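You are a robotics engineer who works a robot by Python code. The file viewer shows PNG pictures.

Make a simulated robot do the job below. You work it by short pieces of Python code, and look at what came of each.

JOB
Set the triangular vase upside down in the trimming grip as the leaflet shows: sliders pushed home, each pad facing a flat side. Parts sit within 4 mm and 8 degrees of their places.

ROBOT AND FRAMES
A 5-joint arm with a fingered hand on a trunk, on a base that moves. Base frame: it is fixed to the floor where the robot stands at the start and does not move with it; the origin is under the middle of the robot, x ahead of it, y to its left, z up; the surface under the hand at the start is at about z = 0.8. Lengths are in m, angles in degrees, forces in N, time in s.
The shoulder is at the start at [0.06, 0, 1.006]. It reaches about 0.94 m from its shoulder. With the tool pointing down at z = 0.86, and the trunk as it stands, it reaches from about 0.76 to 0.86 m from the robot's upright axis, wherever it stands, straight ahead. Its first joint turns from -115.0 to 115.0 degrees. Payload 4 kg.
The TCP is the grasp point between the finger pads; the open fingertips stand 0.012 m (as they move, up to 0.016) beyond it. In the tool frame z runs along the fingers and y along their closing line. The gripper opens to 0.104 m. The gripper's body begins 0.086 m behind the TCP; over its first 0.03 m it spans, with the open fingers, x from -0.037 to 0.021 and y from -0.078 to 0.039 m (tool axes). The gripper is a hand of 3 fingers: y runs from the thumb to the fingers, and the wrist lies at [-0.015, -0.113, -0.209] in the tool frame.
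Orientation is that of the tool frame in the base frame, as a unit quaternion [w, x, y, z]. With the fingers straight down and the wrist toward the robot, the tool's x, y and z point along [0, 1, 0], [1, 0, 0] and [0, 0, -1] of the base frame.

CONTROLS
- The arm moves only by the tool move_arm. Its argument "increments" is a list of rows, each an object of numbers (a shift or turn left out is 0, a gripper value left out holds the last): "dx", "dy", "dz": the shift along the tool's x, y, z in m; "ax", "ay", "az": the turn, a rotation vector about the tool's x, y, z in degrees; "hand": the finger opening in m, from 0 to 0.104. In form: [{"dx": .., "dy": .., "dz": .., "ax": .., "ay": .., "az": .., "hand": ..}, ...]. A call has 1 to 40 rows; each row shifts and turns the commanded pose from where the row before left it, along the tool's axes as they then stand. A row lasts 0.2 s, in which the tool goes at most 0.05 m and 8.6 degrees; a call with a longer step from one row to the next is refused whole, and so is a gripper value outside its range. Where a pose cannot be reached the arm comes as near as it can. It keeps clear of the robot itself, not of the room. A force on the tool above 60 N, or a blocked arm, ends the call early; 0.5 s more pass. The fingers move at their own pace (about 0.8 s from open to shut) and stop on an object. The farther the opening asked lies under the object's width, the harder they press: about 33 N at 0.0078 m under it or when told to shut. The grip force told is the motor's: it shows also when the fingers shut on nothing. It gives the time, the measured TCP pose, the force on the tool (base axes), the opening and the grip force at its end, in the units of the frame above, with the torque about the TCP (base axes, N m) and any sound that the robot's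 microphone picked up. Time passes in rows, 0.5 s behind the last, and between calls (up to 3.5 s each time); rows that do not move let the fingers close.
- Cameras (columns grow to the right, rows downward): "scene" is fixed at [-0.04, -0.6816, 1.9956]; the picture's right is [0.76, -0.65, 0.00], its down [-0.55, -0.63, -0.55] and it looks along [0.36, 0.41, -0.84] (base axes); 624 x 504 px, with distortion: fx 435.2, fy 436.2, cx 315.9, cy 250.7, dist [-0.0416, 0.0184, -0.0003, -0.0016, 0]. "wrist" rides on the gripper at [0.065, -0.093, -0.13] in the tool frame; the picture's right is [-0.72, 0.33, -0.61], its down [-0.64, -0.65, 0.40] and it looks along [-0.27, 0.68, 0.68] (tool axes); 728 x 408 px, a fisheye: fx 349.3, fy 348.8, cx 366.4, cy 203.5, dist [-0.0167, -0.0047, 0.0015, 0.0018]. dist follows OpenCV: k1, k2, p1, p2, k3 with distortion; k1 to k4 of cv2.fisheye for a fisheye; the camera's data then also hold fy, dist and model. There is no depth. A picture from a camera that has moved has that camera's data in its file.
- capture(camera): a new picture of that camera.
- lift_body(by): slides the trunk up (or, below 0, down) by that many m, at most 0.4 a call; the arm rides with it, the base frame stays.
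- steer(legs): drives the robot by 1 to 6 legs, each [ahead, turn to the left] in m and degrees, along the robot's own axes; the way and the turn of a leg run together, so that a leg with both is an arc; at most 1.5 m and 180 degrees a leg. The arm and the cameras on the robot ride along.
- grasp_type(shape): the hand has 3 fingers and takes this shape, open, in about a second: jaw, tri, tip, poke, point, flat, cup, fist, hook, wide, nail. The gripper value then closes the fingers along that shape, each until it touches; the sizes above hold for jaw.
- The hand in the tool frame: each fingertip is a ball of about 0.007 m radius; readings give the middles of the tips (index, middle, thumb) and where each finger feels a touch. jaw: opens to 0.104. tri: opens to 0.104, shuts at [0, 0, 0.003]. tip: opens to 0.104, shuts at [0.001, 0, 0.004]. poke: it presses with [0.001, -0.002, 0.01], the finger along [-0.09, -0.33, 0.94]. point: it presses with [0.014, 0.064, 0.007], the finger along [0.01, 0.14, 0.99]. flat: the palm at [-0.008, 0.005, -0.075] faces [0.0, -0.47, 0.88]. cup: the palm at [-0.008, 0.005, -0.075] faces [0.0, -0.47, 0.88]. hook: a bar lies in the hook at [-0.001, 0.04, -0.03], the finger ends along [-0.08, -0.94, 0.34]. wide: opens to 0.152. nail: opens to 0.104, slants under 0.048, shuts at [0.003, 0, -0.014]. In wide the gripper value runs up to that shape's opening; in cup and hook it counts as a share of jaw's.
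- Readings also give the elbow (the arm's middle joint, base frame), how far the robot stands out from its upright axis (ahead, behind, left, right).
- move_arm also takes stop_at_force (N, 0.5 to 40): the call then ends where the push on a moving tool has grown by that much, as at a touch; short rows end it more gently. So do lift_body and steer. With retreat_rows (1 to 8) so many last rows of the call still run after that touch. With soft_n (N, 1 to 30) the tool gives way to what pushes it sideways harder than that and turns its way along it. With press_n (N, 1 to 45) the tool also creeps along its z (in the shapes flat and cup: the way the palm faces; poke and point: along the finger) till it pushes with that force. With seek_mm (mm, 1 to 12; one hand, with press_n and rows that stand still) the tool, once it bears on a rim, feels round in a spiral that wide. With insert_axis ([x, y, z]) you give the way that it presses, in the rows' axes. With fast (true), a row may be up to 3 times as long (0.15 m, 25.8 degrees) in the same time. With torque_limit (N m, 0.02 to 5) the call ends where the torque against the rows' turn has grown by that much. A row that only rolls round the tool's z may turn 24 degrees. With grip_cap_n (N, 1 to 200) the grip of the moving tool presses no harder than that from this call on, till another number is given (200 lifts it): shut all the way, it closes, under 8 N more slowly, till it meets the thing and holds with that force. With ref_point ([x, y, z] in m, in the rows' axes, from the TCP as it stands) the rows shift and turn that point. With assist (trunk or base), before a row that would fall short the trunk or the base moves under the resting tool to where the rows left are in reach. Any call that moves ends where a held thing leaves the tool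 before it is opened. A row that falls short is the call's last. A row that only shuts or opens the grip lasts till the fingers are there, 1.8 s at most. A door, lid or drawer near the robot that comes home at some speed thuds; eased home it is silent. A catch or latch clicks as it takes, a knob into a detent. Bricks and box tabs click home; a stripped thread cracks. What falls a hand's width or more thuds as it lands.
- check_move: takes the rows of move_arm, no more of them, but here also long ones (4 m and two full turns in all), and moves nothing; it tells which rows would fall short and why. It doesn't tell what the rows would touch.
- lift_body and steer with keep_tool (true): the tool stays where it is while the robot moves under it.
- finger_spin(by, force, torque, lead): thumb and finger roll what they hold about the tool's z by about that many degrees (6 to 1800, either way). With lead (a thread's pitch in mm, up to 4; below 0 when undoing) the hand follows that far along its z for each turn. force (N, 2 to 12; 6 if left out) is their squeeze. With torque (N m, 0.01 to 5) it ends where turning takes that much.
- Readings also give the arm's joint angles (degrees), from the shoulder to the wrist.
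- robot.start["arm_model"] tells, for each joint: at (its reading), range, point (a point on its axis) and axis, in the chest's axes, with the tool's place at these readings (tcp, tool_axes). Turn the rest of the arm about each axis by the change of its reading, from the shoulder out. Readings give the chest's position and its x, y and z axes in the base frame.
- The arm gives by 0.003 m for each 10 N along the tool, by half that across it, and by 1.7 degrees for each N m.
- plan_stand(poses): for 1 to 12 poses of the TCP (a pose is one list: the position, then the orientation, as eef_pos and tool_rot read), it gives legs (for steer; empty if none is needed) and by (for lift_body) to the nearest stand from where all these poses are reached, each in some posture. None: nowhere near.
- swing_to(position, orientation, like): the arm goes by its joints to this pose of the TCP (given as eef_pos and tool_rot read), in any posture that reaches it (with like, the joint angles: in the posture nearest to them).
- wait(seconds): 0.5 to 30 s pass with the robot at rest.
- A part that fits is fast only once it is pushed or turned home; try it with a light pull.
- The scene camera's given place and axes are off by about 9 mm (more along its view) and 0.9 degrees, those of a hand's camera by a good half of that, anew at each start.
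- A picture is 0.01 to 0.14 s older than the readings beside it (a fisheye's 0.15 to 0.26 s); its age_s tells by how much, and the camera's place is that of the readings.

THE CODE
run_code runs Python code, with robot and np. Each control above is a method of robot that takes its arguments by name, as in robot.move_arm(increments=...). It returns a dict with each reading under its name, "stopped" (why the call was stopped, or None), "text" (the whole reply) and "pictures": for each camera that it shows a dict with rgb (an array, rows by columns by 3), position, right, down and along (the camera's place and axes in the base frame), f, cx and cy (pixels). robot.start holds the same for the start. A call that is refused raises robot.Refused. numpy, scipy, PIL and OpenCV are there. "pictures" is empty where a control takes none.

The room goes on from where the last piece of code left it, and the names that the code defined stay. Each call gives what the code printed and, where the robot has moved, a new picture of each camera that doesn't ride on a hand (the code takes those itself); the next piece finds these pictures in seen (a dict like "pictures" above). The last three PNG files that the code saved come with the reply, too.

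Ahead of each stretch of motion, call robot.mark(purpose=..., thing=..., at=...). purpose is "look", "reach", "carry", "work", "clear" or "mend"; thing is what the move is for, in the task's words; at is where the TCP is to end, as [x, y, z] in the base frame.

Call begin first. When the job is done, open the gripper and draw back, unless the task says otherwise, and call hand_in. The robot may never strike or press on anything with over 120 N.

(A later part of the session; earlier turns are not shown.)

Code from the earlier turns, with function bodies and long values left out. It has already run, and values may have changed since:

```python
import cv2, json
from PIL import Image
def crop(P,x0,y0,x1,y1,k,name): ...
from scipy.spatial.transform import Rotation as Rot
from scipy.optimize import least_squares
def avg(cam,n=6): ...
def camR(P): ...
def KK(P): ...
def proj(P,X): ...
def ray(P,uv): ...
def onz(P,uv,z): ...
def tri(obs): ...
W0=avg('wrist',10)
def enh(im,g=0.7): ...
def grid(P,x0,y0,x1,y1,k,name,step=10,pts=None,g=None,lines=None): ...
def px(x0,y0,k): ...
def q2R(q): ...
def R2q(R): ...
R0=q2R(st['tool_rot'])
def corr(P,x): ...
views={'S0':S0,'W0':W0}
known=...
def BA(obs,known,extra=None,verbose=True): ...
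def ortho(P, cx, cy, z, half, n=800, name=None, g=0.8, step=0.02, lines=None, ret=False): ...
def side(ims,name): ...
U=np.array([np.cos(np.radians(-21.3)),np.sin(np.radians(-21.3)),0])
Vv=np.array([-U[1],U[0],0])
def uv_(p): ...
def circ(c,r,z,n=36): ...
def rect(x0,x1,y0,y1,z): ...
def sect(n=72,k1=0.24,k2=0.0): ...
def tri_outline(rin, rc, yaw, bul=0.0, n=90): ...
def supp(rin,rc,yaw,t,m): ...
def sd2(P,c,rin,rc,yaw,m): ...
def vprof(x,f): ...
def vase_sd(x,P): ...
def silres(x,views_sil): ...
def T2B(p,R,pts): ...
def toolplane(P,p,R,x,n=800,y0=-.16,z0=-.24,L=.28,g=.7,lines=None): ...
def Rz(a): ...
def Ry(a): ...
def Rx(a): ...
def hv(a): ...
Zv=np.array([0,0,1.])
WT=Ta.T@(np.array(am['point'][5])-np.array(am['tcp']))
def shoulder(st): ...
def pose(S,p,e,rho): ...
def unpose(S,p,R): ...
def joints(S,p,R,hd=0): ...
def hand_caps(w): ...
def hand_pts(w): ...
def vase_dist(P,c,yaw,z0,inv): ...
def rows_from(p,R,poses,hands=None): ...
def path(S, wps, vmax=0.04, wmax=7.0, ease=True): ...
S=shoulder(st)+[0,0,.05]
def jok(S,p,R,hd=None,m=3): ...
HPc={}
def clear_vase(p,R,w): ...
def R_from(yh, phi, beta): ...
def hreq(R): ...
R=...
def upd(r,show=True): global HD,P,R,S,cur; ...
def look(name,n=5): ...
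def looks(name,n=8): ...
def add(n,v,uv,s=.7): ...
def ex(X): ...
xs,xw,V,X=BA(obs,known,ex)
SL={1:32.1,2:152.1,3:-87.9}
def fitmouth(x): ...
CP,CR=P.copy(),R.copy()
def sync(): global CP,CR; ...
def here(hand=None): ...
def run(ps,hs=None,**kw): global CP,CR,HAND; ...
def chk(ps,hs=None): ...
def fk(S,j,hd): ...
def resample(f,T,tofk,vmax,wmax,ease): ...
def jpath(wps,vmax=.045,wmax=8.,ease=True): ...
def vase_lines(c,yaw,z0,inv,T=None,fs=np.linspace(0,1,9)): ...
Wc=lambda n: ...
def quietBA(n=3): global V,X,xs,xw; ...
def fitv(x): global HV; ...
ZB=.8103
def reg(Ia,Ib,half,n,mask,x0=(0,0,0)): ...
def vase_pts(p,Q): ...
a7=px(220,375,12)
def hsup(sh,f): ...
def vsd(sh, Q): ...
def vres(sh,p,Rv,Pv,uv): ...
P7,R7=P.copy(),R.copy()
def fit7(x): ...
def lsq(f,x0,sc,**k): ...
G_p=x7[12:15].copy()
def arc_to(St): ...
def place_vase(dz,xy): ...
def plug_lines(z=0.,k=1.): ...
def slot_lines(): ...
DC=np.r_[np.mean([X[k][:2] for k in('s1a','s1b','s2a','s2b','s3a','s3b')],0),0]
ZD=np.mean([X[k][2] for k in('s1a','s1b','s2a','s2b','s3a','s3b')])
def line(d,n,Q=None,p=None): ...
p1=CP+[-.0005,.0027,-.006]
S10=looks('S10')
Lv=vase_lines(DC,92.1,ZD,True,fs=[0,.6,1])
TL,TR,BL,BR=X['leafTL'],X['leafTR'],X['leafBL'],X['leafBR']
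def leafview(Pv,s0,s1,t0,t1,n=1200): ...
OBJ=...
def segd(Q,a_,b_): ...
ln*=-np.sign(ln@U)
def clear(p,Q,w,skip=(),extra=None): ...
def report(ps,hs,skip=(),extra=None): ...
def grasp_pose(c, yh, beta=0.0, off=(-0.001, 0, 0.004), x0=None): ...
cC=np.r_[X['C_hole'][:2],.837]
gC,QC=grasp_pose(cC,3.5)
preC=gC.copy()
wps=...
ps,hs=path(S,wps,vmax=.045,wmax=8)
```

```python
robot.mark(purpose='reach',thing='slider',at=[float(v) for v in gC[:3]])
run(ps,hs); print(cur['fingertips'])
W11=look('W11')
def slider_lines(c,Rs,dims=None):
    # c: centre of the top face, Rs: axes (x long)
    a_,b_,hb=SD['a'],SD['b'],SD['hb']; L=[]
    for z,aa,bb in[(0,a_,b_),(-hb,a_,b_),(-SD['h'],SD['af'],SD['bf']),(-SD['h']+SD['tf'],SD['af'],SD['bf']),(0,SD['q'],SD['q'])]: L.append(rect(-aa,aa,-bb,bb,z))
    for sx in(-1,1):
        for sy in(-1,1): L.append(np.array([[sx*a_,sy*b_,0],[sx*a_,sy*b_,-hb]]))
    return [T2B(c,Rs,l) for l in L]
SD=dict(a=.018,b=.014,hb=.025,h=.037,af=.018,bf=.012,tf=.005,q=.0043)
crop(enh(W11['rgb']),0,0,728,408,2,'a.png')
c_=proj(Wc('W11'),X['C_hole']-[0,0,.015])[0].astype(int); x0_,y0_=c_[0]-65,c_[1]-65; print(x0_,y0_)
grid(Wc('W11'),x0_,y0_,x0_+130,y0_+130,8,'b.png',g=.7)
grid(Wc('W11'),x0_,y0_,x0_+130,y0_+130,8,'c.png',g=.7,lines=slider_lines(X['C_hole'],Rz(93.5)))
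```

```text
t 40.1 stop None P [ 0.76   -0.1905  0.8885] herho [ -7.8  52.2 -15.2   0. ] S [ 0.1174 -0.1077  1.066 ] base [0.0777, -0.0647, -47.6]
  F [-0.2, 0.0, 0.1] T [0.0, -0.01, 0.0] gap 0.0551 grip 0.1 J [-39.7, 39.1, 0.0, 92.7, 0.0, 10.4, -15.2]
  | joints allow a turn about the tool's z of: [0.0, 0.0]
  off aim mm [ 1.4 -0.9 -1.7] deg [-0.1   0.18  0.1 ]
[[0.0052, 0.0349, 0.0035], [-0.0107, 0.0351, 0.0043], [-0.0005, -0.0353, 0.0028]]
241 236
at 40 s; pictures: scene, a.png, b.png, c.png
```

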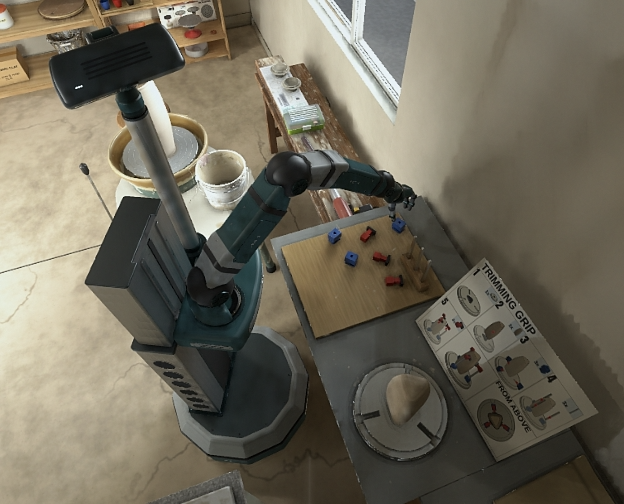

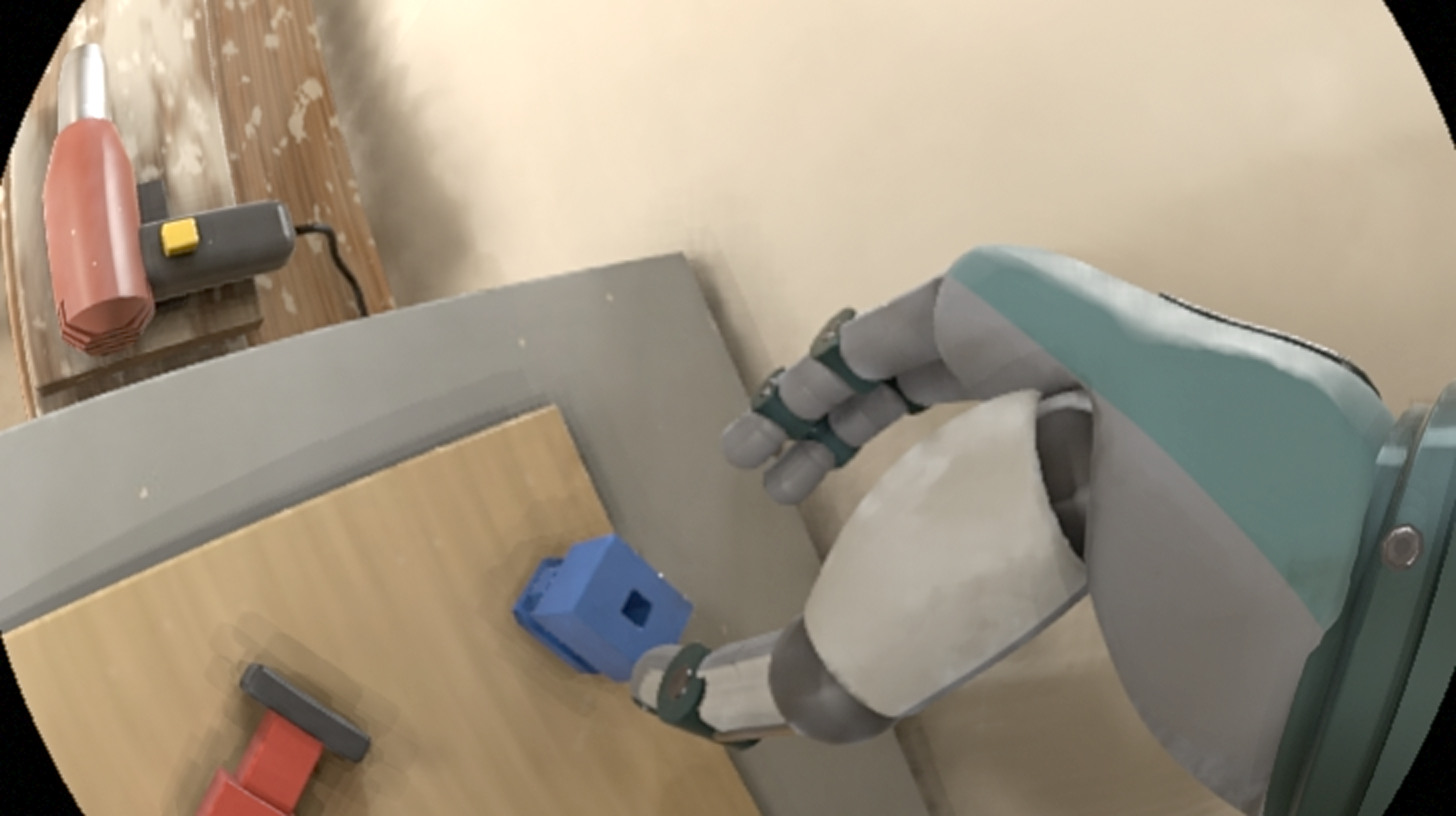

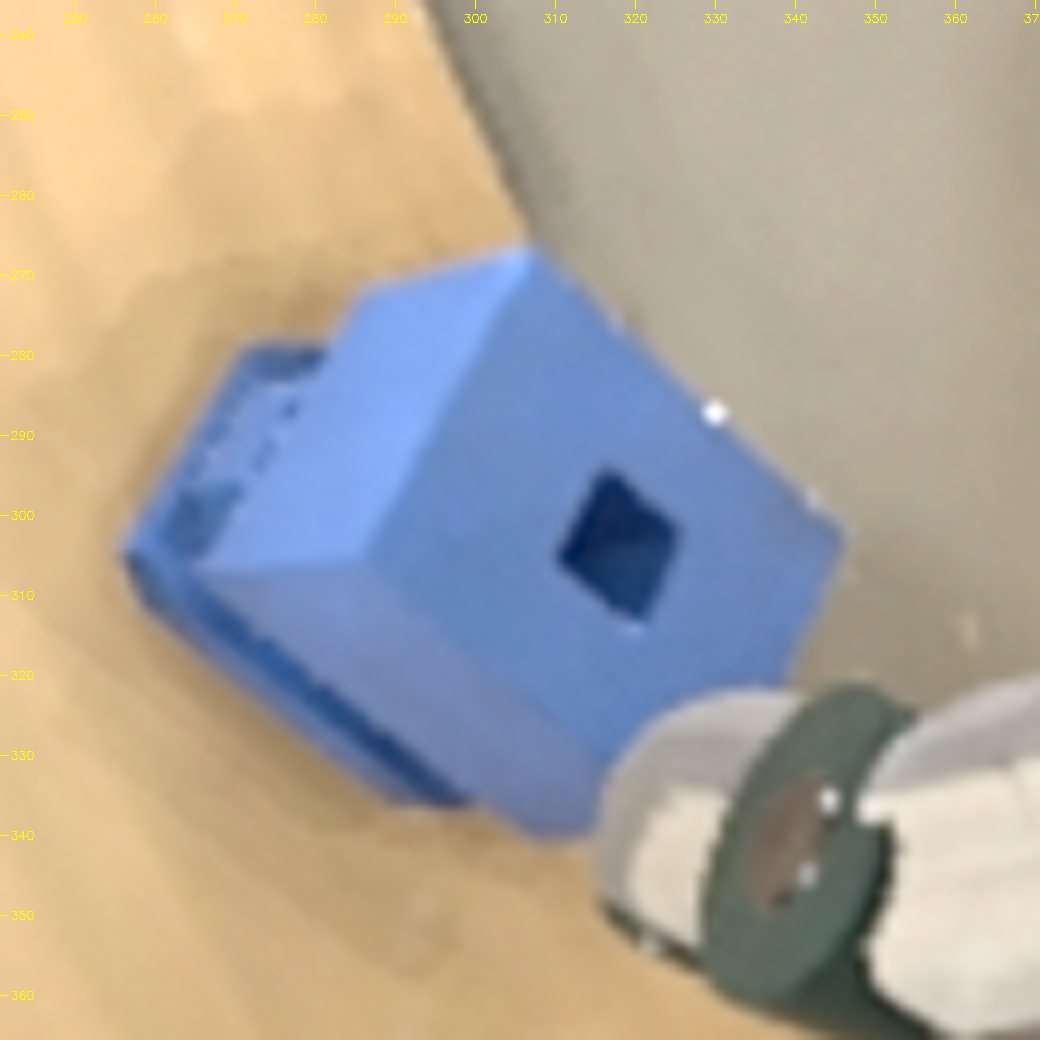

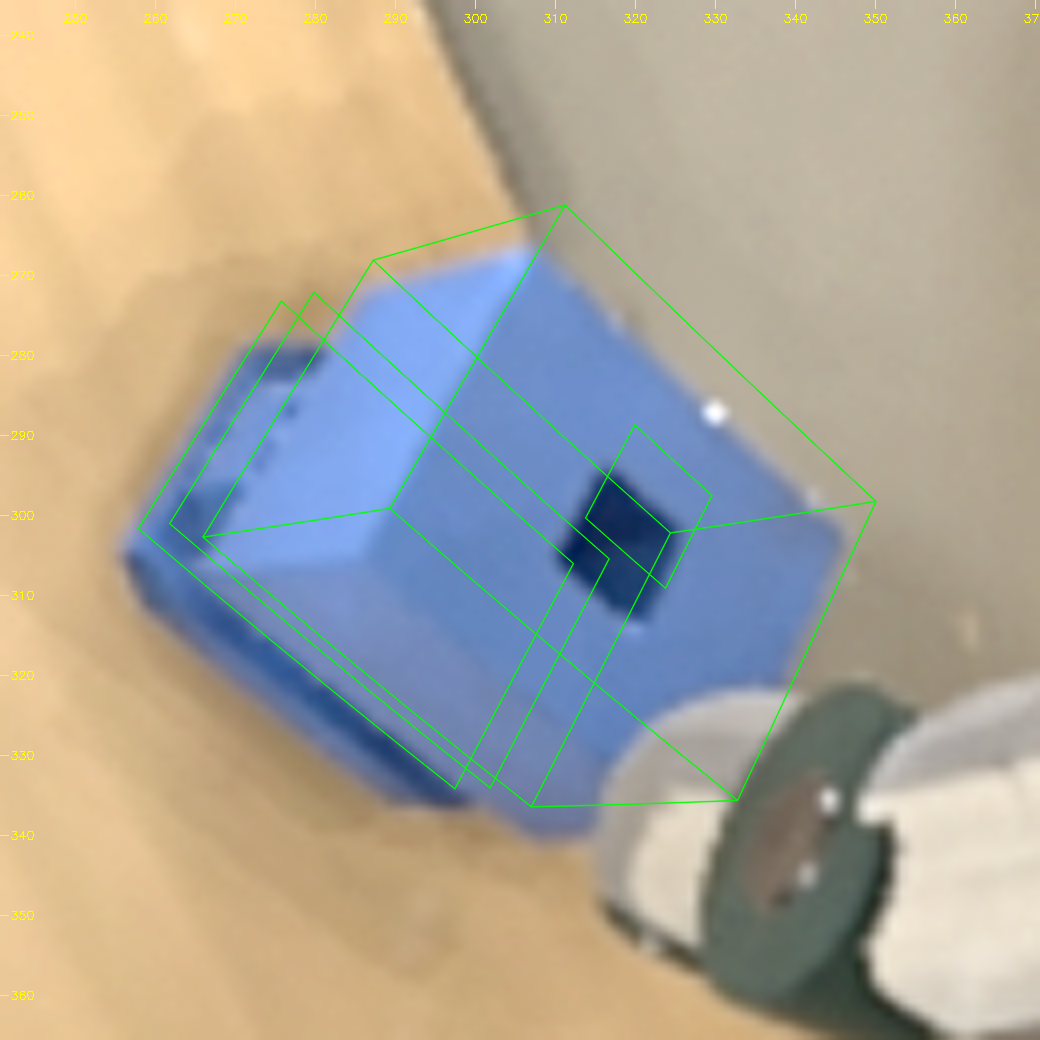

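```python
tn=np.array([[.006,.0348,.004],[-.011,.0348,.004],[0,-.0353,.003]]); tp=T2B(P,R,tn)
def ballring(Pv,c,r=.007):
    d_=c-Pv['position']; d_/=np.linalg.norm(d_); a_=np.cross(d_,Zv); a_/=np.linalg.norm(a_); b_=np.cross(d_,a_); t=np.linspace(0,2*np.pi,25)
    return c+r*(np.outer(np.cos(t),a_)+np.outer(np.sin(t),b_))
grid(Wc('W11'),345,180,440,265,11,'a.png',g=.9,lines=[ballring(Wc('W11'),c) for c in tp],pts=tp)
grid(Wc('W11'),300,305,390,385,11,'b.png',g=.9,lines=[ballring(Wc('W11'),c) for c in tp],pts=tp)
grid(Wc('W11'),50,95,370,270,4,'c.png',g=1,step=20,pts=[X['yellow'],X['tab_fl'],X['board_fl']])
print(proj(Wc('W11'),tp))
```

```text
[[373.5094 223.606 ]
 [394.8091 242.3155]
 [334.7939 339.6667]]
at 40 s; pictures: a.png, b.png, c.png
```

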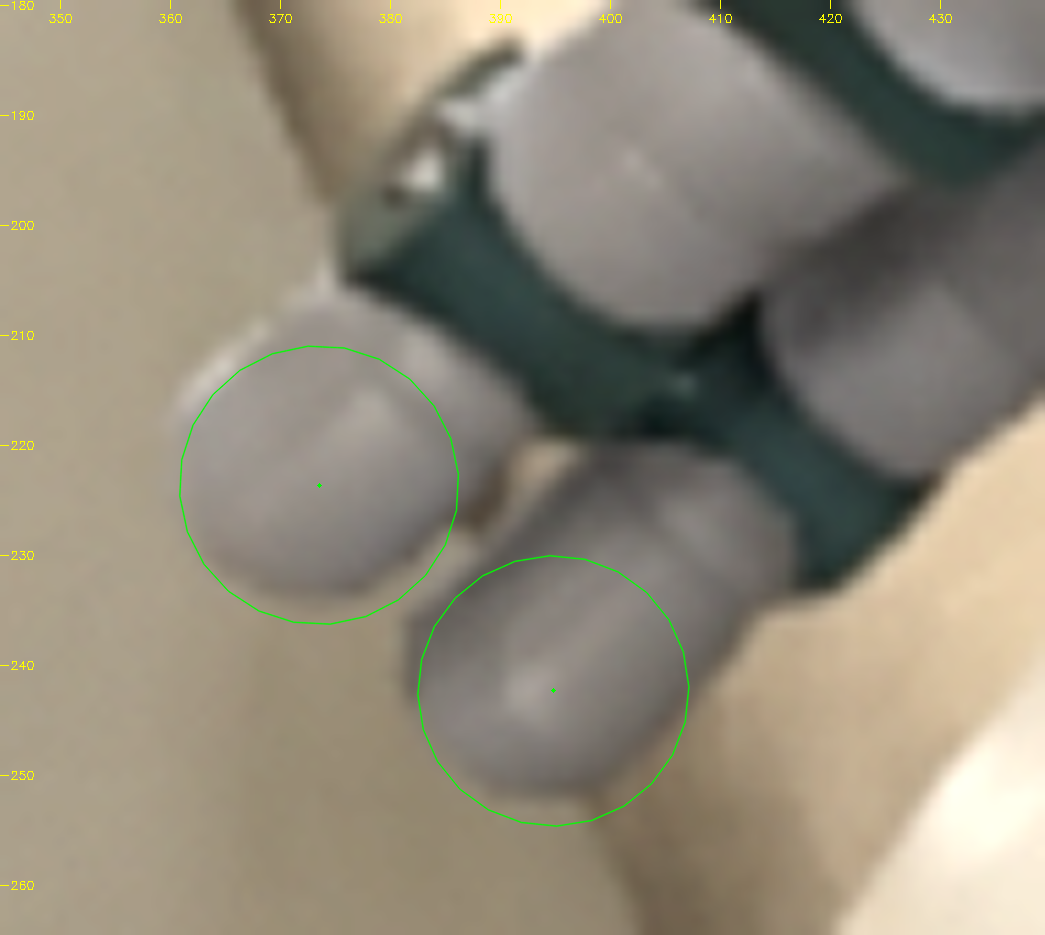

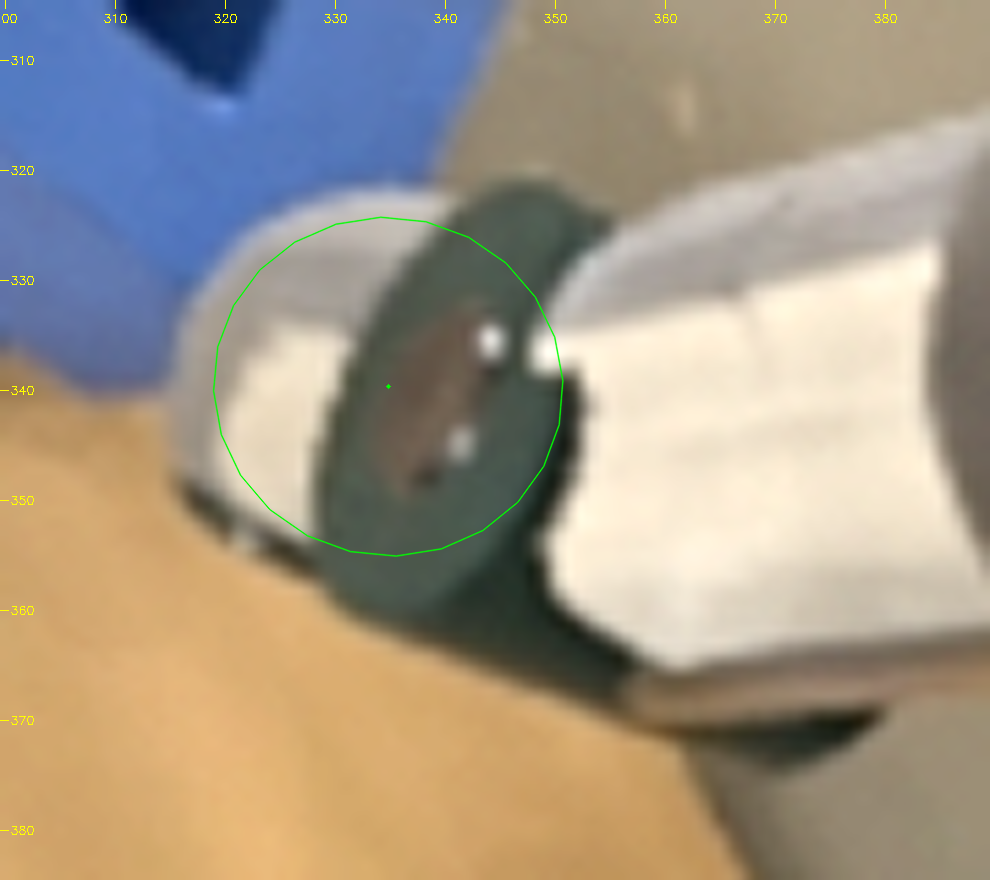

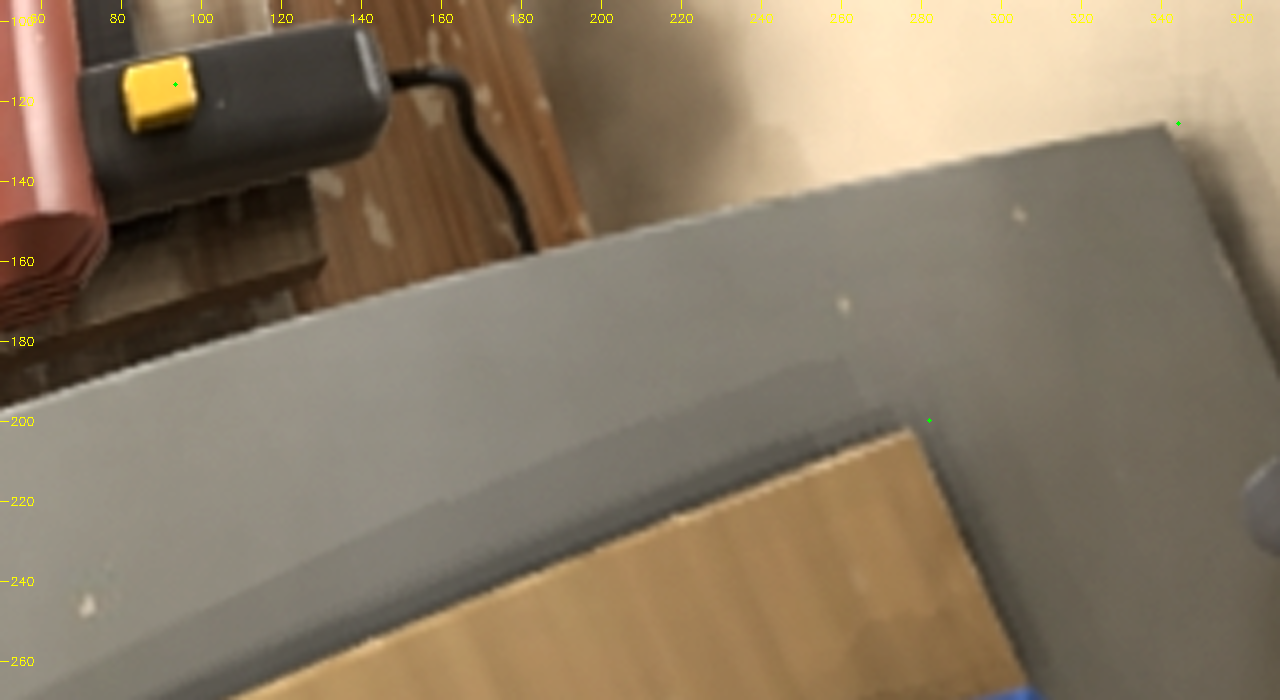

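```python
for n in('W1','W3','W8','W11'):
    Wv=views[n]; print(n,Wv['R'].T@(Wv['position']-Wv['P']),np.degrees(Rot.from_matrix((Wv['R'].T@camR(Wv))@(R0.T@camR(W0)).T).as_rotvec()))
CT=np.mean([views[n]['R'].T@(views[n]['position']-views[n]['P']) for n in views if n[0]=='W' and n!='W0'],0)
CRt=Rot.from_matrix([views[n]['R'].T@camR(views[n]) for n in views if n[0]=='W' and n!='W0']).mean().as_matrix()
WT0=dict(W0); WT0.update(position=CT,right=CRt[:,0],down=CRt[:,1],along=CRt[:,2])
def toolcam(Wv=None):
    Q=corr(WT0,xw)
    if Wv is not None: Q['rgb']=Wv['rgb']
    return Q
tk=[(tn[0],(372.8,221.2),.8),(tn[1],(393.6,239.7),.8),(tn[2],(332.5,339),2.),([.006,.059,.0035],(384.5,193.5),1.5),([-.011,.059,.004],(403.8,212.8),1.5)]
known=[k for k in known if k[0]=='S0']+[('S0',T2B(P7,R7,[[-.0116,.0437,.0044]])[0],a7(800,495),1.5),('S0',T2B(P7,R7,[[.0007,-.0531,.0035]])[0],a7(215,655),1.5)]
from scipy.sparse import lil_matrix
def BA(obs,known,extra=None,verbose=True):
    names=list(obs); X0=[tri([(corr(views[v],xs if v[0]=='S' else xw),uv) for v,uv,s in obs[n]])[0] for n in names]
    wv=sorted({v for n in names for v,uv,s in obs[n] if v[0]=='W'})
    byv={v:[(i,uv,s) for i,n in enumerate(names) for vv,uv,s in obs[n] if vv==v] for v in wv+['S0']}
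    def un(x):
        V={'S0':corr(views['S0'],x[:6])}
        for i,v in enumerate(wv): V[v]=corr(views[v],x[6:12]+x[12+6*i:18+6*i])
        return V,x[12+6*len(wv):].reshape(-1,3)
    def res(x):
        V,XA=un(x); r=[x[:3]/[.006,.006,.012],x[3:6]/np.radians(.7),x[6:9]/.004,x[9:12]/np.radians(.45)]
        r.append((x[12:12+6*len(wv)].reshape(-1,6)/np.array([.0006]*3+[np.radians(.12)]*3)).ravel())
        for v,L in byv.items(): r.append(((proj(V[v],XA[[l[0] for l in L]])-[l[1] for l in L])/np.array([l[2] for l in L])[:,None]).ravel())
        for v,Xk,uv,s in known: r.append((proj(V[v],Xk)[0]-uv)/s)
        Tc=corr(WT0,x[6:12])
        for Xk,uv,s in tk: r.append((proj(Tc,Xk)[0]-uv)/s)
        if extra: r.append(np.array(extra(dict(zip(names,XA)))))
        return np.concatenate(r)
    x0=np.r_[xs,xw,np.zeros(6*len(wv)),np.ravel(X0)]
    sol=least_squares(res,x0,x_scale=.001,loss='soft_l1',f_scale=2); V,XA=un(sol.x); X=dict(zip(names,XA))
    sd=np.sqrt(np.diag(np.linalg.inv(sol.jac.T@sol.jac)))
    print('scene',sol.x[:3]*1e3,np.degrees(sol.x[3:6]),'wrist',sol.x[6:9]*1e3,np.degrees(sol.x[9:12]),'sd',sd[6:9]*1e3,np.degrees(sd[9:12]))
    for n in names: print(n,X[n],[(v,np.round(proj(V[v],X[n])[0]-uv,1).tolist()) for v,uv,s in obs[n]])
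    for v,Xk,uv,s in known: print('known',v,np.round(proj(V[v],Xk)[0]-uv,1))
    print('tool',[np.round(proj(corr(WT0,sol.x[6:12]),Xk)[0]-uv,1).tolist() for Xk,uv,s in tk])
    print('pose',{v:np.round(np.r_[sol.x[12+6*i:15+6*i]*1e3,np.degrees(sol.x[15+6*i:18+6*i])],2).tolist() for i,v in enumerate(wv)})
    return sol.x[:6],sol.x[6:12],V,X
add('C_hole','W11',(317.7,303.8),.5); add('yellow','W11',(89.5,118.3),1.5); add('tab_fl','W11',(341,125.3),.7); add('board_fl','W11',(277.5,201.5),.7)
a9=px(20,0,4); add('s2a','W9',a9(236,797),1.); add('s2b','W9',a9(222,893),1.); add('s1a','W9',a9(962,163),.8); add('s1b','W9',a9(951,124),.8)
o=quietBA(); print(o[0]); print('\n'.join(l for l in o if 'W11' in l or 'W9' in l or 'hole' in l or l[:3] in('s3a','spe','sp1','too','kno')))
```

```text
W1 [ 0.0658 -0.0918 -0.1299] [-0.0195 -0.1715  0.0252]
W3 [ 0.0673 -0.0947 -0.13  ] [ 0.0863  0.0024 -0.0519]
W8 [ 0.0646 -0.0924 -0.1302] [ 0.0564 -0.0406 -0.0195]
W11 [ 0.0668 -0.0931 -0.131 ] [ 0.1833  0.0245 -0.0486]
scene [ 3.0297 -5.8298 -3.6065] [0.5814 0.1403 0.6623] wrist [-2.1717  0.7505  3.0094] [ 0.3322  0.3014 -0.1654] sd [0.5748 0.5941 0.8966] [0.1397 0.1396 0.1204]
A_hole [ 0.5629 -0.0875  0.8486] [('W0', [0.3, -0.2]), ('S0', [-0.1, 0.1]), ('W1', [-0.3, 0.1])]
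B_hole [ 0.5422 -0.1889  0.8486] [('W0', [0.1, -0.2]), ('S0', [0.0, 0.0]), ('W1', [-0.1, 0.2])]
C_hole [ 0.754  -0.1985  0.8486] [('W0', [0.2, 0.2]), ('S0', [-0.3, -0.1]), ('W1', [0.3, 0.6]), ('W11', [0.0, -0.1])]
board_fl [ 0.8102 -0.1504  0.8108] [('W0', [-0.5, 0.1]), ('S0', [-0.1, 0.1]), ('W1', [-0.1, 0.2]), ('W11', [0.2, -0.0])]
speck [ 0.6843 -0.2472  0.8108] [('W0', [-0.2, 0.2]), ('S0', [0.2, 0.1]), ('W1', [-0.2, -0.1])]
yellow [0.7912 0.0269 0.6781] [('W0', [0.5, 0.3]), ('S0', [-0.0, -0.0]), ('W1', [0.0, 0.2]), ('W11', [-0.2, -0.8])]
tab_fl [ 0.9365 -0.1468  0.8006] [('W1', [-0.2, -0.1]), ('S0', [-0.3, -0.2]), ('W11', [0.1, 0.1])]
s1a [ 0.3727 -0.5825  0.8314] [('W2', [-0.4, 0.4]), ('S0', [-0.1, 0.1]), ('W8', [0.3, 0.5]), ('W9', [0.5, 0.3])]
s1b [ 0.3648 -0.5709  0.8313] [('W2', [-0.2, 0.1]), ('S0', [-0.1, -0.2]), ('W9', [0.1, 0.5])]
s2a [ 0.2699 -0.5756  0.8316] [('W2', [0.4, -0.0]), ('S0', [0.0, 0.3]), ('W8', [-0.0, -0.5]), ('W9', [-0.4, -0.2])]
s2b [ 0.2638 -0.5872  0.8316] [('W2', [0.2, -0.2]), ('S0', [0.4, -0.2]), ('W8', [-0.1, -0.1]), ('W9', [-0.6, -0.2])]
s3a [ 0.3287 -0.6669  0.8314] [('W2', [-0.3, -0.3]), ('S0', [-0.1, 0.2]), ('W0', [0.5, 0.4])]
sp1 [ 0.2997 -0.4315  0.8007] [('W2', [0.0, -0.1]), ('S0', [-0.1, -0.0])]
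known S0 [ 1.1 -0.5]
known S0 [1.1 0.1]
known S0 [-2.3  0.2]
known S0 [2.5 0.1]
known S0 [-0.9  0. ]
known S0 [-1.7  0.9]
known S0 [ 2.1 -0.6]
tool [[-0.7, 0.4], [-0.1, 0.7], [0.3, -1.0], [0.8, -0.0], [0.4, -0.8]]
pose {'W0': [-0.12, -0.07, 0.09, -0.01, -0.01, -0.04], 'W1': [0.02, 0.33, -0.03, -0.1, -0.0, -0.04], 'W11': [0.37, -0.23, 0.09, 0.03, 0.06, 0.02], 'W2': [-0.45, -0.23, -0.11, 0.16, -0.22, -0.11], 'W3': [0.41, -0.38, 0.03, 0.18, 0.24, 0.06], 'W8': [0.09, -0.34, 0.05, -0.01, 0.01, 0.04], 'W9': [-0.01, 0.29, -0.04, -0.08, 0.0, 0.04]}
at 40 s; pictures: none, as the robot has not moved
```

```python
for i in range(3):
    c_=robot.capture(camera='wrist')['pictures']['wrist']; print(c_['position'],c_['along'])
def tcp_from_cam(Wv):
    Rr=camR(Wv)@CRt.T; return Wv['position']-Rr@CT,Rr
print('CT',CT); print('cam',tcp_from_cam(W11)[0],'read',P,'cmd',CP)
print(cur['pictures'].keys())
DC=np.r_[np.mean([X[k][:2] for k in('s1a','s1b','s2a','s2b','s3a','s3b')],0),0]; ZD=np.mean([X[k][2] for k in('s1a','s1b','s2a','s2b','s3a','s3b')]); ZB=X['speck'][2]; print(DC,ZD,ZB)
b11=px(241,236,8)
# slider corners: local x along 93.5 deg, y = x+90
cs=[((1,-1,0),(532,238)),((-1,-1,0),(848,537)),((1,1,0),(366,556)),((1,-1,1),(368,290)),((1,1,1),(200,568)),((-1,1,1),(535,842))]
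hq=[((1,-1),(610,465)),((-1,-1),(683,530)),((-1,1),(640,625)),((1,1),(555,558))]
def f(x):
    c=np.r_[x[:2],X['C_hole'][2]]; Rs=Rz(x[2]); r=[]
    for (sx,sy,lo),uv in cs: r.append(proj(V['W11'],c+Rs@[sx*x[3],sy*x[4],-lo*x[5]])[0]-b11(*uv))
    for (sx,sy),uv in hq: r.append(proj(V['W11'],c+Rs@[sx*x[6],sy*x[6],0])[0]-b11(*uv))
    return np.concatenate(r)
so=least_squares(f,np.r_[X['C_hole'][:2],93.5,.018,.014,.025,.0043],x_scale=[.001,.001,1]+[.001]*4); print(so.x,so.fun.round(1))
SD.update(a=so.x[3],b=so.x[4],hb=so.x[5],q=so.x[6],h=X['C_hole'][2]-ZB); cC=np.r_[so.x[:2],X['C_hole'][2]]; yC=so.x[2]
fp=onz(V['W11'],[b11(*u) for u in[(122,553),(145,605),(385,800),(243,345)]],ZB); print('foot',(fp-cC)@Rz(yC))
grid(V['W11'],241,236,371,366,8,'c.png',g=.7,lines=slider_lines(cC,Rz(yC)))
```

```text
[ 0.661  -0.1107  1.0074] [ 0.7069 -0.3218 -0.6298]
[ 0.661  -0.1107  1.0074] [ 0.7069 -0.3218 -0.6298]
[ 0.661  -0.1107  1.0074] [ 0.7069 -0.3218 -0.6298]
CT [ 0.0659 -0.0925 -0.1305]
cam [ 0.7592 -0.1894  0.8886] read [ 0.76   -0.1905  0.8885] cmd [ 0.7586 -0.1896  0.8902]
dict_keys([])
[ 0.3191 -0.6083  0.    ] 0.8314723168663322 0.8107673490785091
[ 0.7543 -0.1988 94.0455  0.0178  0.0137  0.0212  0.0042] [ 0.3  0.7  0.3 -0.2 -0.7 -0.6  0.  -0.2 -0.1  0.5  0.  -0.4 -0.4 -0.2
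  0.2  0.3 -0.2  0.1  0.4 -0.1]
foot [[ 0.017   0.01   -0.0378]
 [ 0.0132  0.0121 -0.0378]
 [-0.0137  0.0125 -0.0378]
 [ 0.0175 -0.0111 -0.0378]]
at 40 s; pictures: c.png
```

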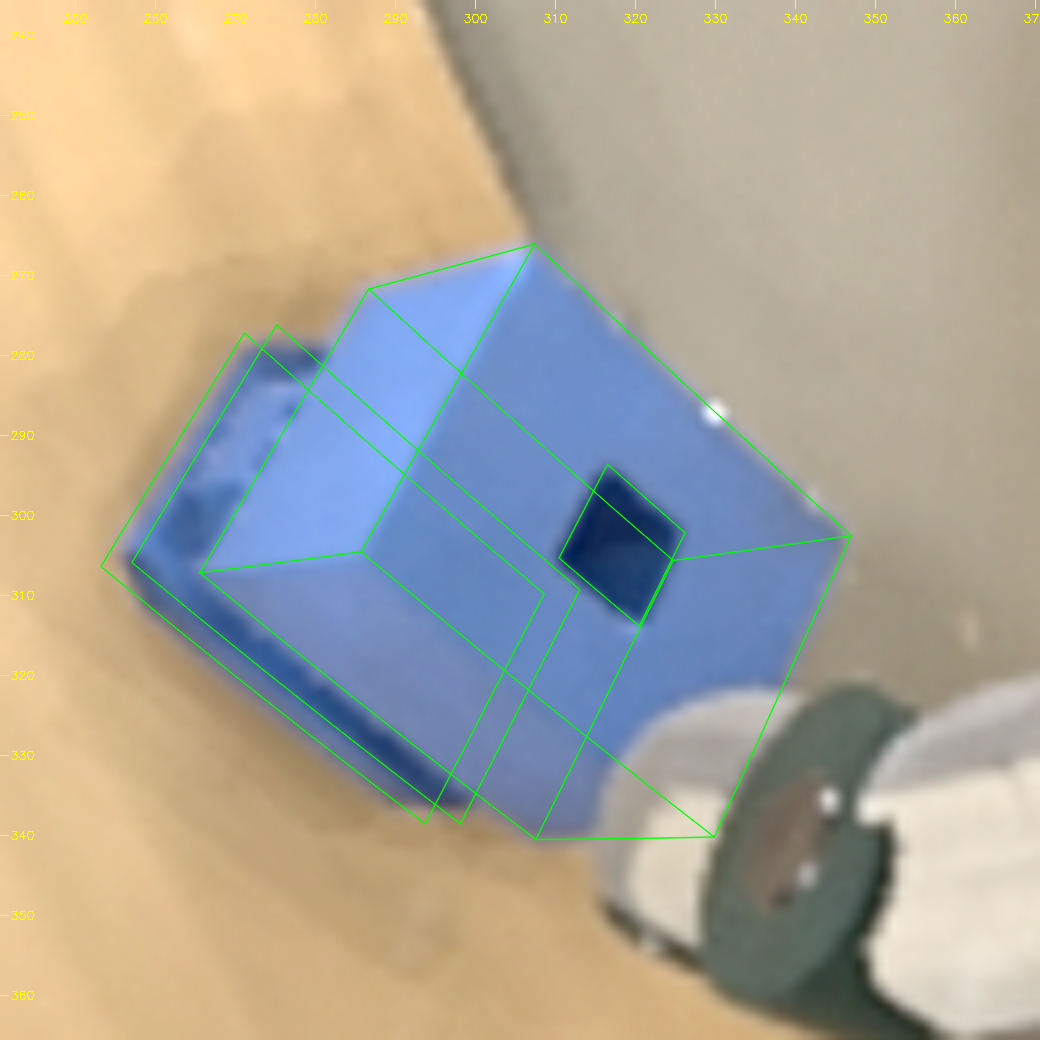

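```python
def true_tcp(Wv):
    p,Q=tcp_from_cam(Wv); return p,Q
pin=cC+.003*hv(yC)-[0,0,.010]
gC,QC=grasp_pose(pin+[0,0,.0012],yC-90)
ps,hs=path(S,[here(),np.r_[gC,.046]],vmax=.02)
run(ps,hs)
run([(CP,CR)],[.015],grip_cap_n=3); print(cur['fingertips'])
W12=look('W12'); print(true_tcp(W12)[0],CP)
def sview(n,c,Rs,name,half=65,k=8,g=.7,extra=[]):
    Wv=Wc(n); c_=proj(Wv,c-Rs[:,2]*.015)[0].astype(int); x0_,y0_=max(c_[0]-half,0),min(max(c_[1]-half,0),408-2*half); print('crop',x0_,y0_,k)
    grid(Wv,x0_,y0_,x0_+2*half,y0_+2*half,k,name,g=g,lines=slider_lines(c,Rs)+extra); return px(x0_,y0_,k)
sview('W12',cC,Rz(yC),'a.png');
```

```text
t 41.3 stop None P [ 0.7555 -0.1938  0.8406] herho [ -8.2  52.1 -15.4   0.1] S [ 0.1174 -0.1078  1.0659] base [0.0778, -0.0647, -47.6]
  F [-0.2, -0.2, 0.1] T [-0.01, -0.02, 0.02] gap 0.0452 grip 0.2 J [-39.4, 43.7, 0.0, 93.8, 0.0, 4.7, -15.5]
  | joints allow a turn about the tool's z of: [0.0, 0.0]
  off aim mm [ 1.5  0.4 -3. ] deg [0.07 0.1  0.09]
t 42.4 stop None P [ 0.7553 -0.1938  0.8408] herho [ -8.2  52.1 -15.4   0.1] S [ 0.1173 -0.1077  1.0659] base [0.0778, -0.0647, -47.6]
  F [0.2, -0.1, -0.6] T [0.0, -0.04, 0.0] gap 0.0236 grip 2.5 J [-39.4, 43.6, 0.0, 93.8, 0.0, 4.7, -15.5]
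  | mean force: [-0.08, 0.1, -0.07]
  | touch: [[0.0055, 0.0119, 0.0046], [-0.0116, 0.0124, 0.0041], [-0.0003, -0.016, 0.0024]]
  | joints allow a turn about the tool's z of: [0.0, 0.0]
  off aim mm [ 1.3  0.4 -2.8] deg [0.07 0.1  0.09]
[[0.0061, 0.0172, 0.0043], [-0.0103, 0.0175, 0.0032], [-0.0003, -0.0217, 0.0036]]
[ 0.7562 -0.194   0.8417] [ 0.754  -0.1942  0.8436]
crop 291 221 8
at 42 s; pictures: scene, a.png
```

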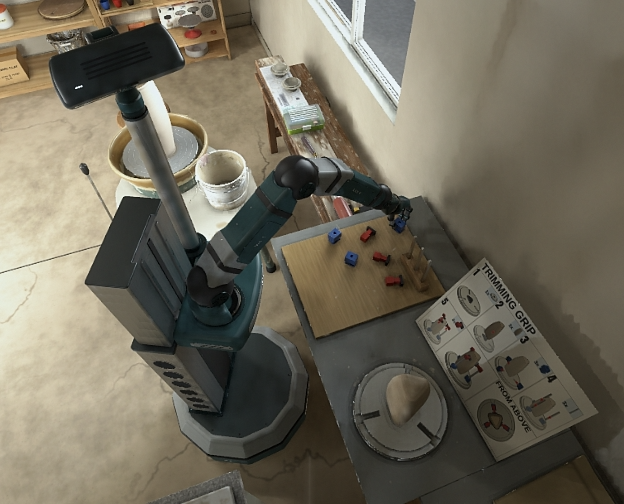

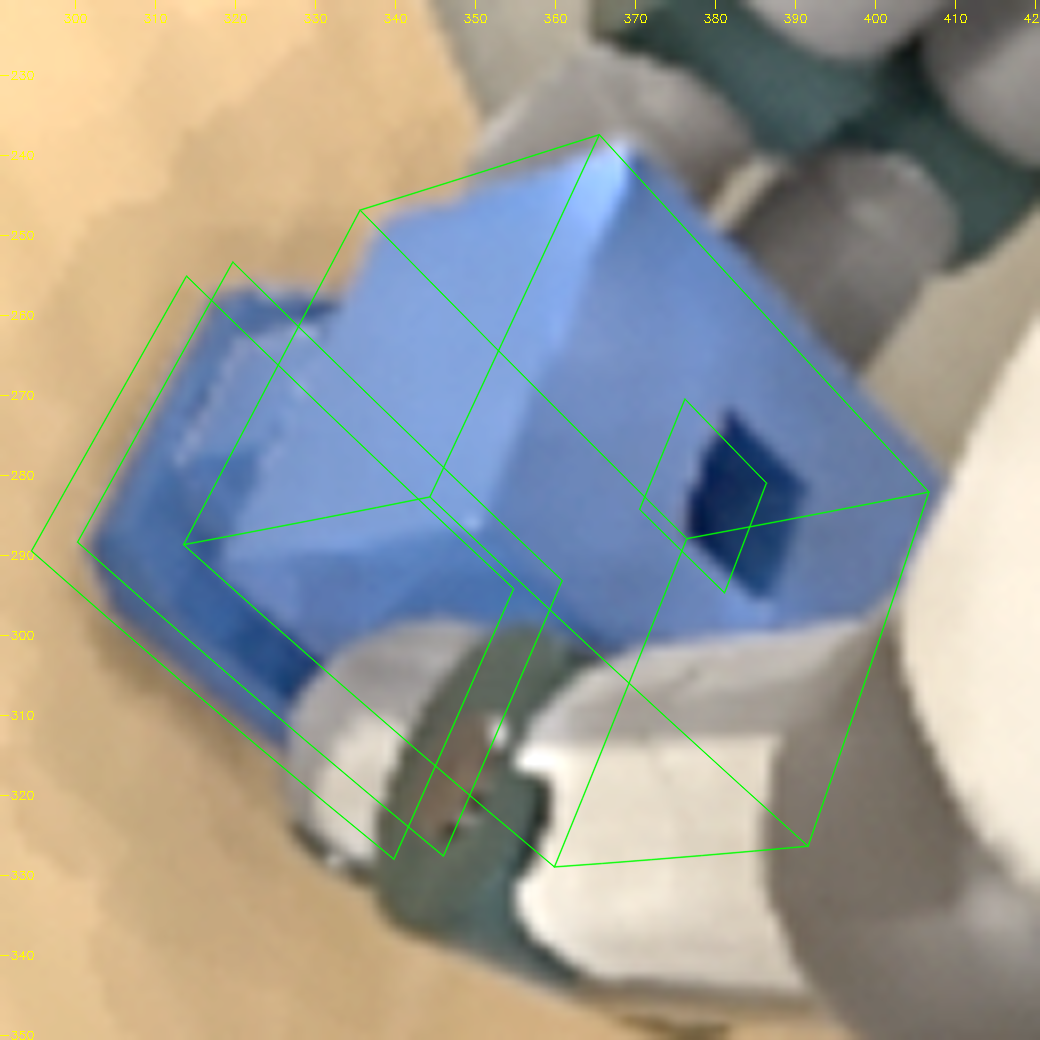

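```python
OFF=np.array([-.001,-.001,.004])
def twist(y1,dz=-.001,beta=0.,step=4.):
    c0=CP+CR@OFF; y0=np.degrees(np.arctan2(CR[1,1],CR[0,1])); y0=y1+(y0-y1+180)%360-180; h,e,rho,_=unpose(S,CP,CR)
    b0=np.degrees(np.arcsin(-CR[2,1])); n=max(2,int(np.ceil(abs(y1-y0)/step))); x=[e,rho]; out=[]
    for k in range(1,n+1):
        g,Q=grasp_pose(c0+[0,0,dz*min(1,.4+.6*k/n)],y0+(y1-y0)*k/n,b0+(beta-b0)*k/n,OFF,x); x=g[3:]; out.append((g[:3],Q))
    return out
def rel_y(c,yh,beta=0.,x0=None):
    g,Q=grasp_pose(c,yh,beta,OFF,x0); return g[3:],yh-unpose(S,g[:3],Q)[0]
er,dy=rel_y(DC+.118*hv(SL[1])+[0,0,.845],SL[1]-90); print(er,dy)
def y_for(er):
    p=CP+CR@OFF
    c0=p.copy()
    for i in range(4): Q,h=pose(S,p,*er); p=c0-Q@OFF
    return np.degrees(np.arctan2(Q[1,1],Q[0,1]))
y1=y_for(er); print(y1)
run(twist(y1)); print(cur['fingertips'])
W13=look('W13'); print(true_tcp(W13)[0],CP)
cT=cC+[0,0,0]; sview('W13',cT,Rz(y1+90),'a.png');
```

```text
[52.9922  1.1017] -0.8753814622373852
-10.092767693216084
t 43.6 stop None P [ 0.7557 -0.1958  0.8398] herho [-9.2 53.   0.9 -0.1] S [ 0.1174 -0.1078  1.0659] base [0.0778, -0.0647, -47.6]
  F [-0.7, -1.0, 0.1] T [-0.05, 0.0, -0.03] gap 0.0223 grip 2.8 J [-38.3, 43.8, 0.0, 93.4, 0.0, 5.9, 1.0]
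  | touch: [[0.0064, 0.0115, 0.0041], [-0.011, 0.0119, 0.0039], [-0.0004, -0.0172, 0.0024]]
  | joints allow a turn about the tool's z of: [0.0, 0.0]
  off aim mm [ 1.4 -0.6 -3. ] deg [-0.17  0.07  0.11]
[[0.0061, 0.0172, 0.0043], [-0.0103, 0.0175, 0.0032], [-0.0003, -0.0217, 0.0036]]
[ 0.7553 -0.1963  0.8409] [ 0.7543 -0.1952  0.8428]
crop 293 217 8
at 44 s; pictures: scene, a.png
```

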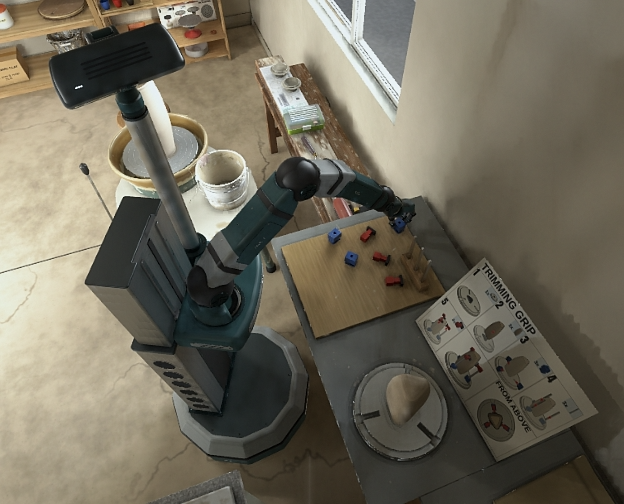

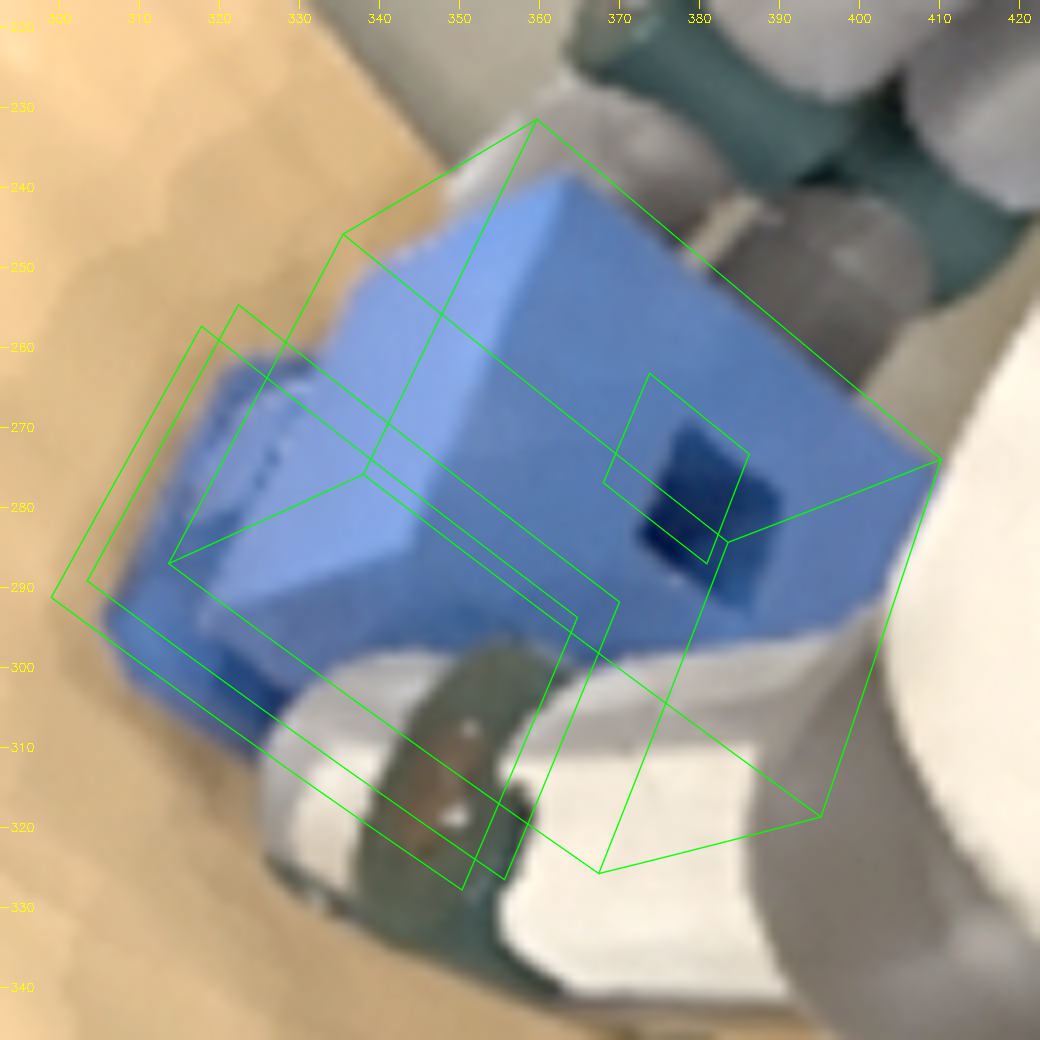

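```python
from scipy.ndimage import map_coordinates, gaussian_filter
from matplotlib.path import Path as MPath
```

```text
Traceback (most recent call last):
  File "code48", line 3, in <module>
    from matplotlib.path import Path as MPath
ModuleNotFoundError: No module named 'matplotlib'
at 44 s; pictures: none, as the robot has not moved
```

```python
from scipy.ndimage import map_coordinates, gaussian_filter
def box_edges(lo,hi,skip=()):
    # edges as (a,b,[face normals])
    E=[]; lo=np.array(lo,float); hi=np.array(hi,float); I=np.eye(3)
    for ax in range(3):
        o=[i for i in range(3) if i!=ax]
        for s0 in(0,1):
            for s1 in(0,1):
                a_=lo.copy(); a_[o[0]]=(lo,hi)[s0][o[0]]; a_[o[1]]=(lo,hi)[s1][o[1]]; b_=a_.copy(); b_[ax]=hi[ax]
                E.append((a_,b_,[I[o[0]]*(2*s0-1),I[o[1]]*(2*s1-1)]))
    return E
def hit_box(o,Q,lo,hi):
    d_=Q-o; t0=(np.array(lo)+3e-4-o)/d_; t1=(np.array(hi)-3e-4-o)/d_
    tn_=np.minimum(t0,t1).max(1); tf=np.maximum(t0,t1).min(1); return (tn_<tf)&(tn_<.999)
def slider_model():
    a_,b_,hb,h_,q=SD['a'],SD['b'],SD['hb'],SD['h'],SD['q']
    E=box_edges([-a_,-b_,-hb],[a_,b_,0]); r=rect(-q,q,-q,q,0); E+=[(r[i],r[i+1],[Zv]) for i in range(4)]
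    for s_ in(-1,1):
        E.append((np.array([-.0135,s_*SD['bf'],-h_]),np.array([.0135,s_*SD['bf'],-h_]),[np.array([0,s_,0.])]))
        E.append((np.array([s_*SD['af'],-.010,-h_]),np.array([s_*SD['af'],.010,-h_]),[np.array([s_,0,0.])]))
    return E,[([-a_,-b_,-hb],[a_,b_,0])]
SD.update(af=.0172,bf=.0122)
def occl_mask(poly):
    m=np.zeros((408,728),np.uint8)
    for p_ in poly: cv2.fillPoly(m,[np.round(np.array(p_)).astype(np.int32)],1)
    return m
def edge_pts(Pv,model,c,Rs,occ,rng,sp=.0015,thr=2.5):
    E,B=model; o=Rs.T@(Pv['position']-c); im=gaussian_filter(Pv['rgb'].astype(float),(.6,.6,0)); out=[]
    for a_,b_,ns in E:
        if max((o-a_)@n_/np.linalg.norm(o-a_) for n_ in ns)<.08: continue
        n=max(2,int(np.linalg.norm(b_-a_)/sp)); Q=a_+np.outer(np.linspace(.14,.86,n),b_-a_); vis=np.ones(n,bool)
        for lo,hi in B: vis&=~hit_box(o,Q,lo,hi)
        uv=proj(Pv,T2B(c,Rs,Q)); t=proj(Pv,T2B(c,Rs,Q+(b_-a_)*.01))-uv; t/=np.linalg.norm(t,axis=1)[:,None]; nn=np.c_[-t[:,1],t[:,0]]
        for i in np.where(vis)[0]:
            u,v=np.round(uv[i]).astype(int)
            if not(3<u<im.shape[1]-4 and 3<v<im.shape[0]-4) or (occ is not None and occ[v,u]): continue
            s_=np.arange(-rng-.5,rng+.51,.25); pr=0
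            for k in(-.7,0,.7):
                pts=uv[i]+k*t[i]+np.outer(s_,nn[i]); pr=pr+np.stack([map_coordinates(im[...,ch],[pts[:,1],pts[:,0]],order=1) for ch in range(3)],1)/3
            gr=np.linalg.norm(pr[4:]-pr[:-4],axis=1); ss=s_[2:-2]; j=np.argmax(gr*np.exp(-.5*(ss/(rng*1.0))**2))
            while 0<j<len(gr)-1 and max(gr[j-1],gr[j+1])>gr[j]: j+=1 if gr[j+1]>gr[j-1] else -1
            if j in(0,len(gr)-1) or gr[j]<thr: continue
            dl=.5*(gr[j-1]-gr[j+1])/(gr[j-1]-2*gr[j]+gr[j+1]-1e-9)
            out.append((Q[i],uv[i]+(ss[j]+dl*.25)*nn[i],nn[i]))
    return [np.array(z) for z in zip(*out)]
def fit_pose(Pv,model,c,Rs,occ=None,prior=None,rngs=(8,5,3,2,2),name=None,half=65,k=8,g=.7):
    c=np.array(c,float)
    for rng in rngs:
        Q,uv,nn=edge_pts(Pv,model,c,Rs,occ,rng)
        def f(x):
            c2=c+x[:3]*1e-3; R2=Rot.from_rotvec(np.radians(x[3:])).as_matrix()@Rs
            r=((proj(Pv,T2B(c2,R2,Q))-uv)*nn).sum(1)
            sc=max(.5,rng/4); r=np.sign(r)*sc*np.sqrt(np.log1p((r/sc)**2))
            return np.r_[r,x*(.3 if rng>3 else .03),prior(c2,R2) if prior else []]
        so=least_squares(f,np.zeros(6)); c=c+so.x[:3]*1e-3; Rs=Rot.from_rotvec(np.radians(so.x[3:])).as_matrix()@Rs
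    rms=np.sqrt(np.mean(so.fun[:len(Q)]**2))
    if name:
        c_=proj(Pv,T2B(c,Rs,Q.mean(0)[None]))[0].astype(int); H_,W_=Pv['rgb'].shape[:2]; x0_,y0_=min(max(c_[0]-half,0),W_-2*half),min(max(c_[1]-half,0),H_-2*half)
        grid(Pv,x0_,y0_,x0_+2*half,y0_+2*half,k,name,g=g,lines=[T2B(c,Rs,[a_,b_]) for a_,b_,_ in model[0] if max((Rs.T@(Pv['position']-c)-a_)@n_ for n_ in _)>0])
        im=np.array(Image.open(name))
        for p_ in uv: cv2.circle(im,tuple(np.round((p_-[x0_,y0_]+.5)*k-.5).astype(int)),2,(255,0,0),-1)
        Image.fromarray(im).save(name)
    eu=Rot.from_matrix(Rs).as_euler('ZYX',degrees=True); print('fit n',len(Q),'rms %.2f'%rms,'c',c,'yaw,pitch,roll',eu.round(2)); return c,Rs
occT=occl_mask([[(322,313),(327,300),(339,295),(356,293),(365,296),(397,292),(400,288),(402,274),(408,260),(423,246),(470,240),(470,360),(322,360)]])
c11,R11=fit_pose(V['W11'],slider_model(),cC,Rz(yC),occl_mask([[(312,345),(315,328),(326,319),(345,317),(380,315),(380,370),(312,370)]]),rngs=(3,2,2),name='a.png')
c12,R12=fit_pose(Wc('W12'),slider_model(),cC+[-.001,-.001,0],Rz(yC),occT,name='b.png')
c13,R13=fit_pose(Wc('W13'),slider_model(),cC+[-.003,-.001,0],Rz(y1+90),occT,name='c.png')
```

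```text
fit n 187 rms 0.27 c [ 0.7536 -0.1985  0.8493] yaw,pitch,roll [94.24 -0.4  -0.28]
fit n 125 rms 0.33 c [ 0.7532 -0.1997  0.8518] yaw,pitch,roll [95.76 -0.93 -0.67]
fit n 125 rms 0.25 c [ 0.751  -0.2009  0.8506] yaw,pitch,roll [82.   -1.48 -1.46]
at 44 s; pictures: a.png, b.png, c.png
```

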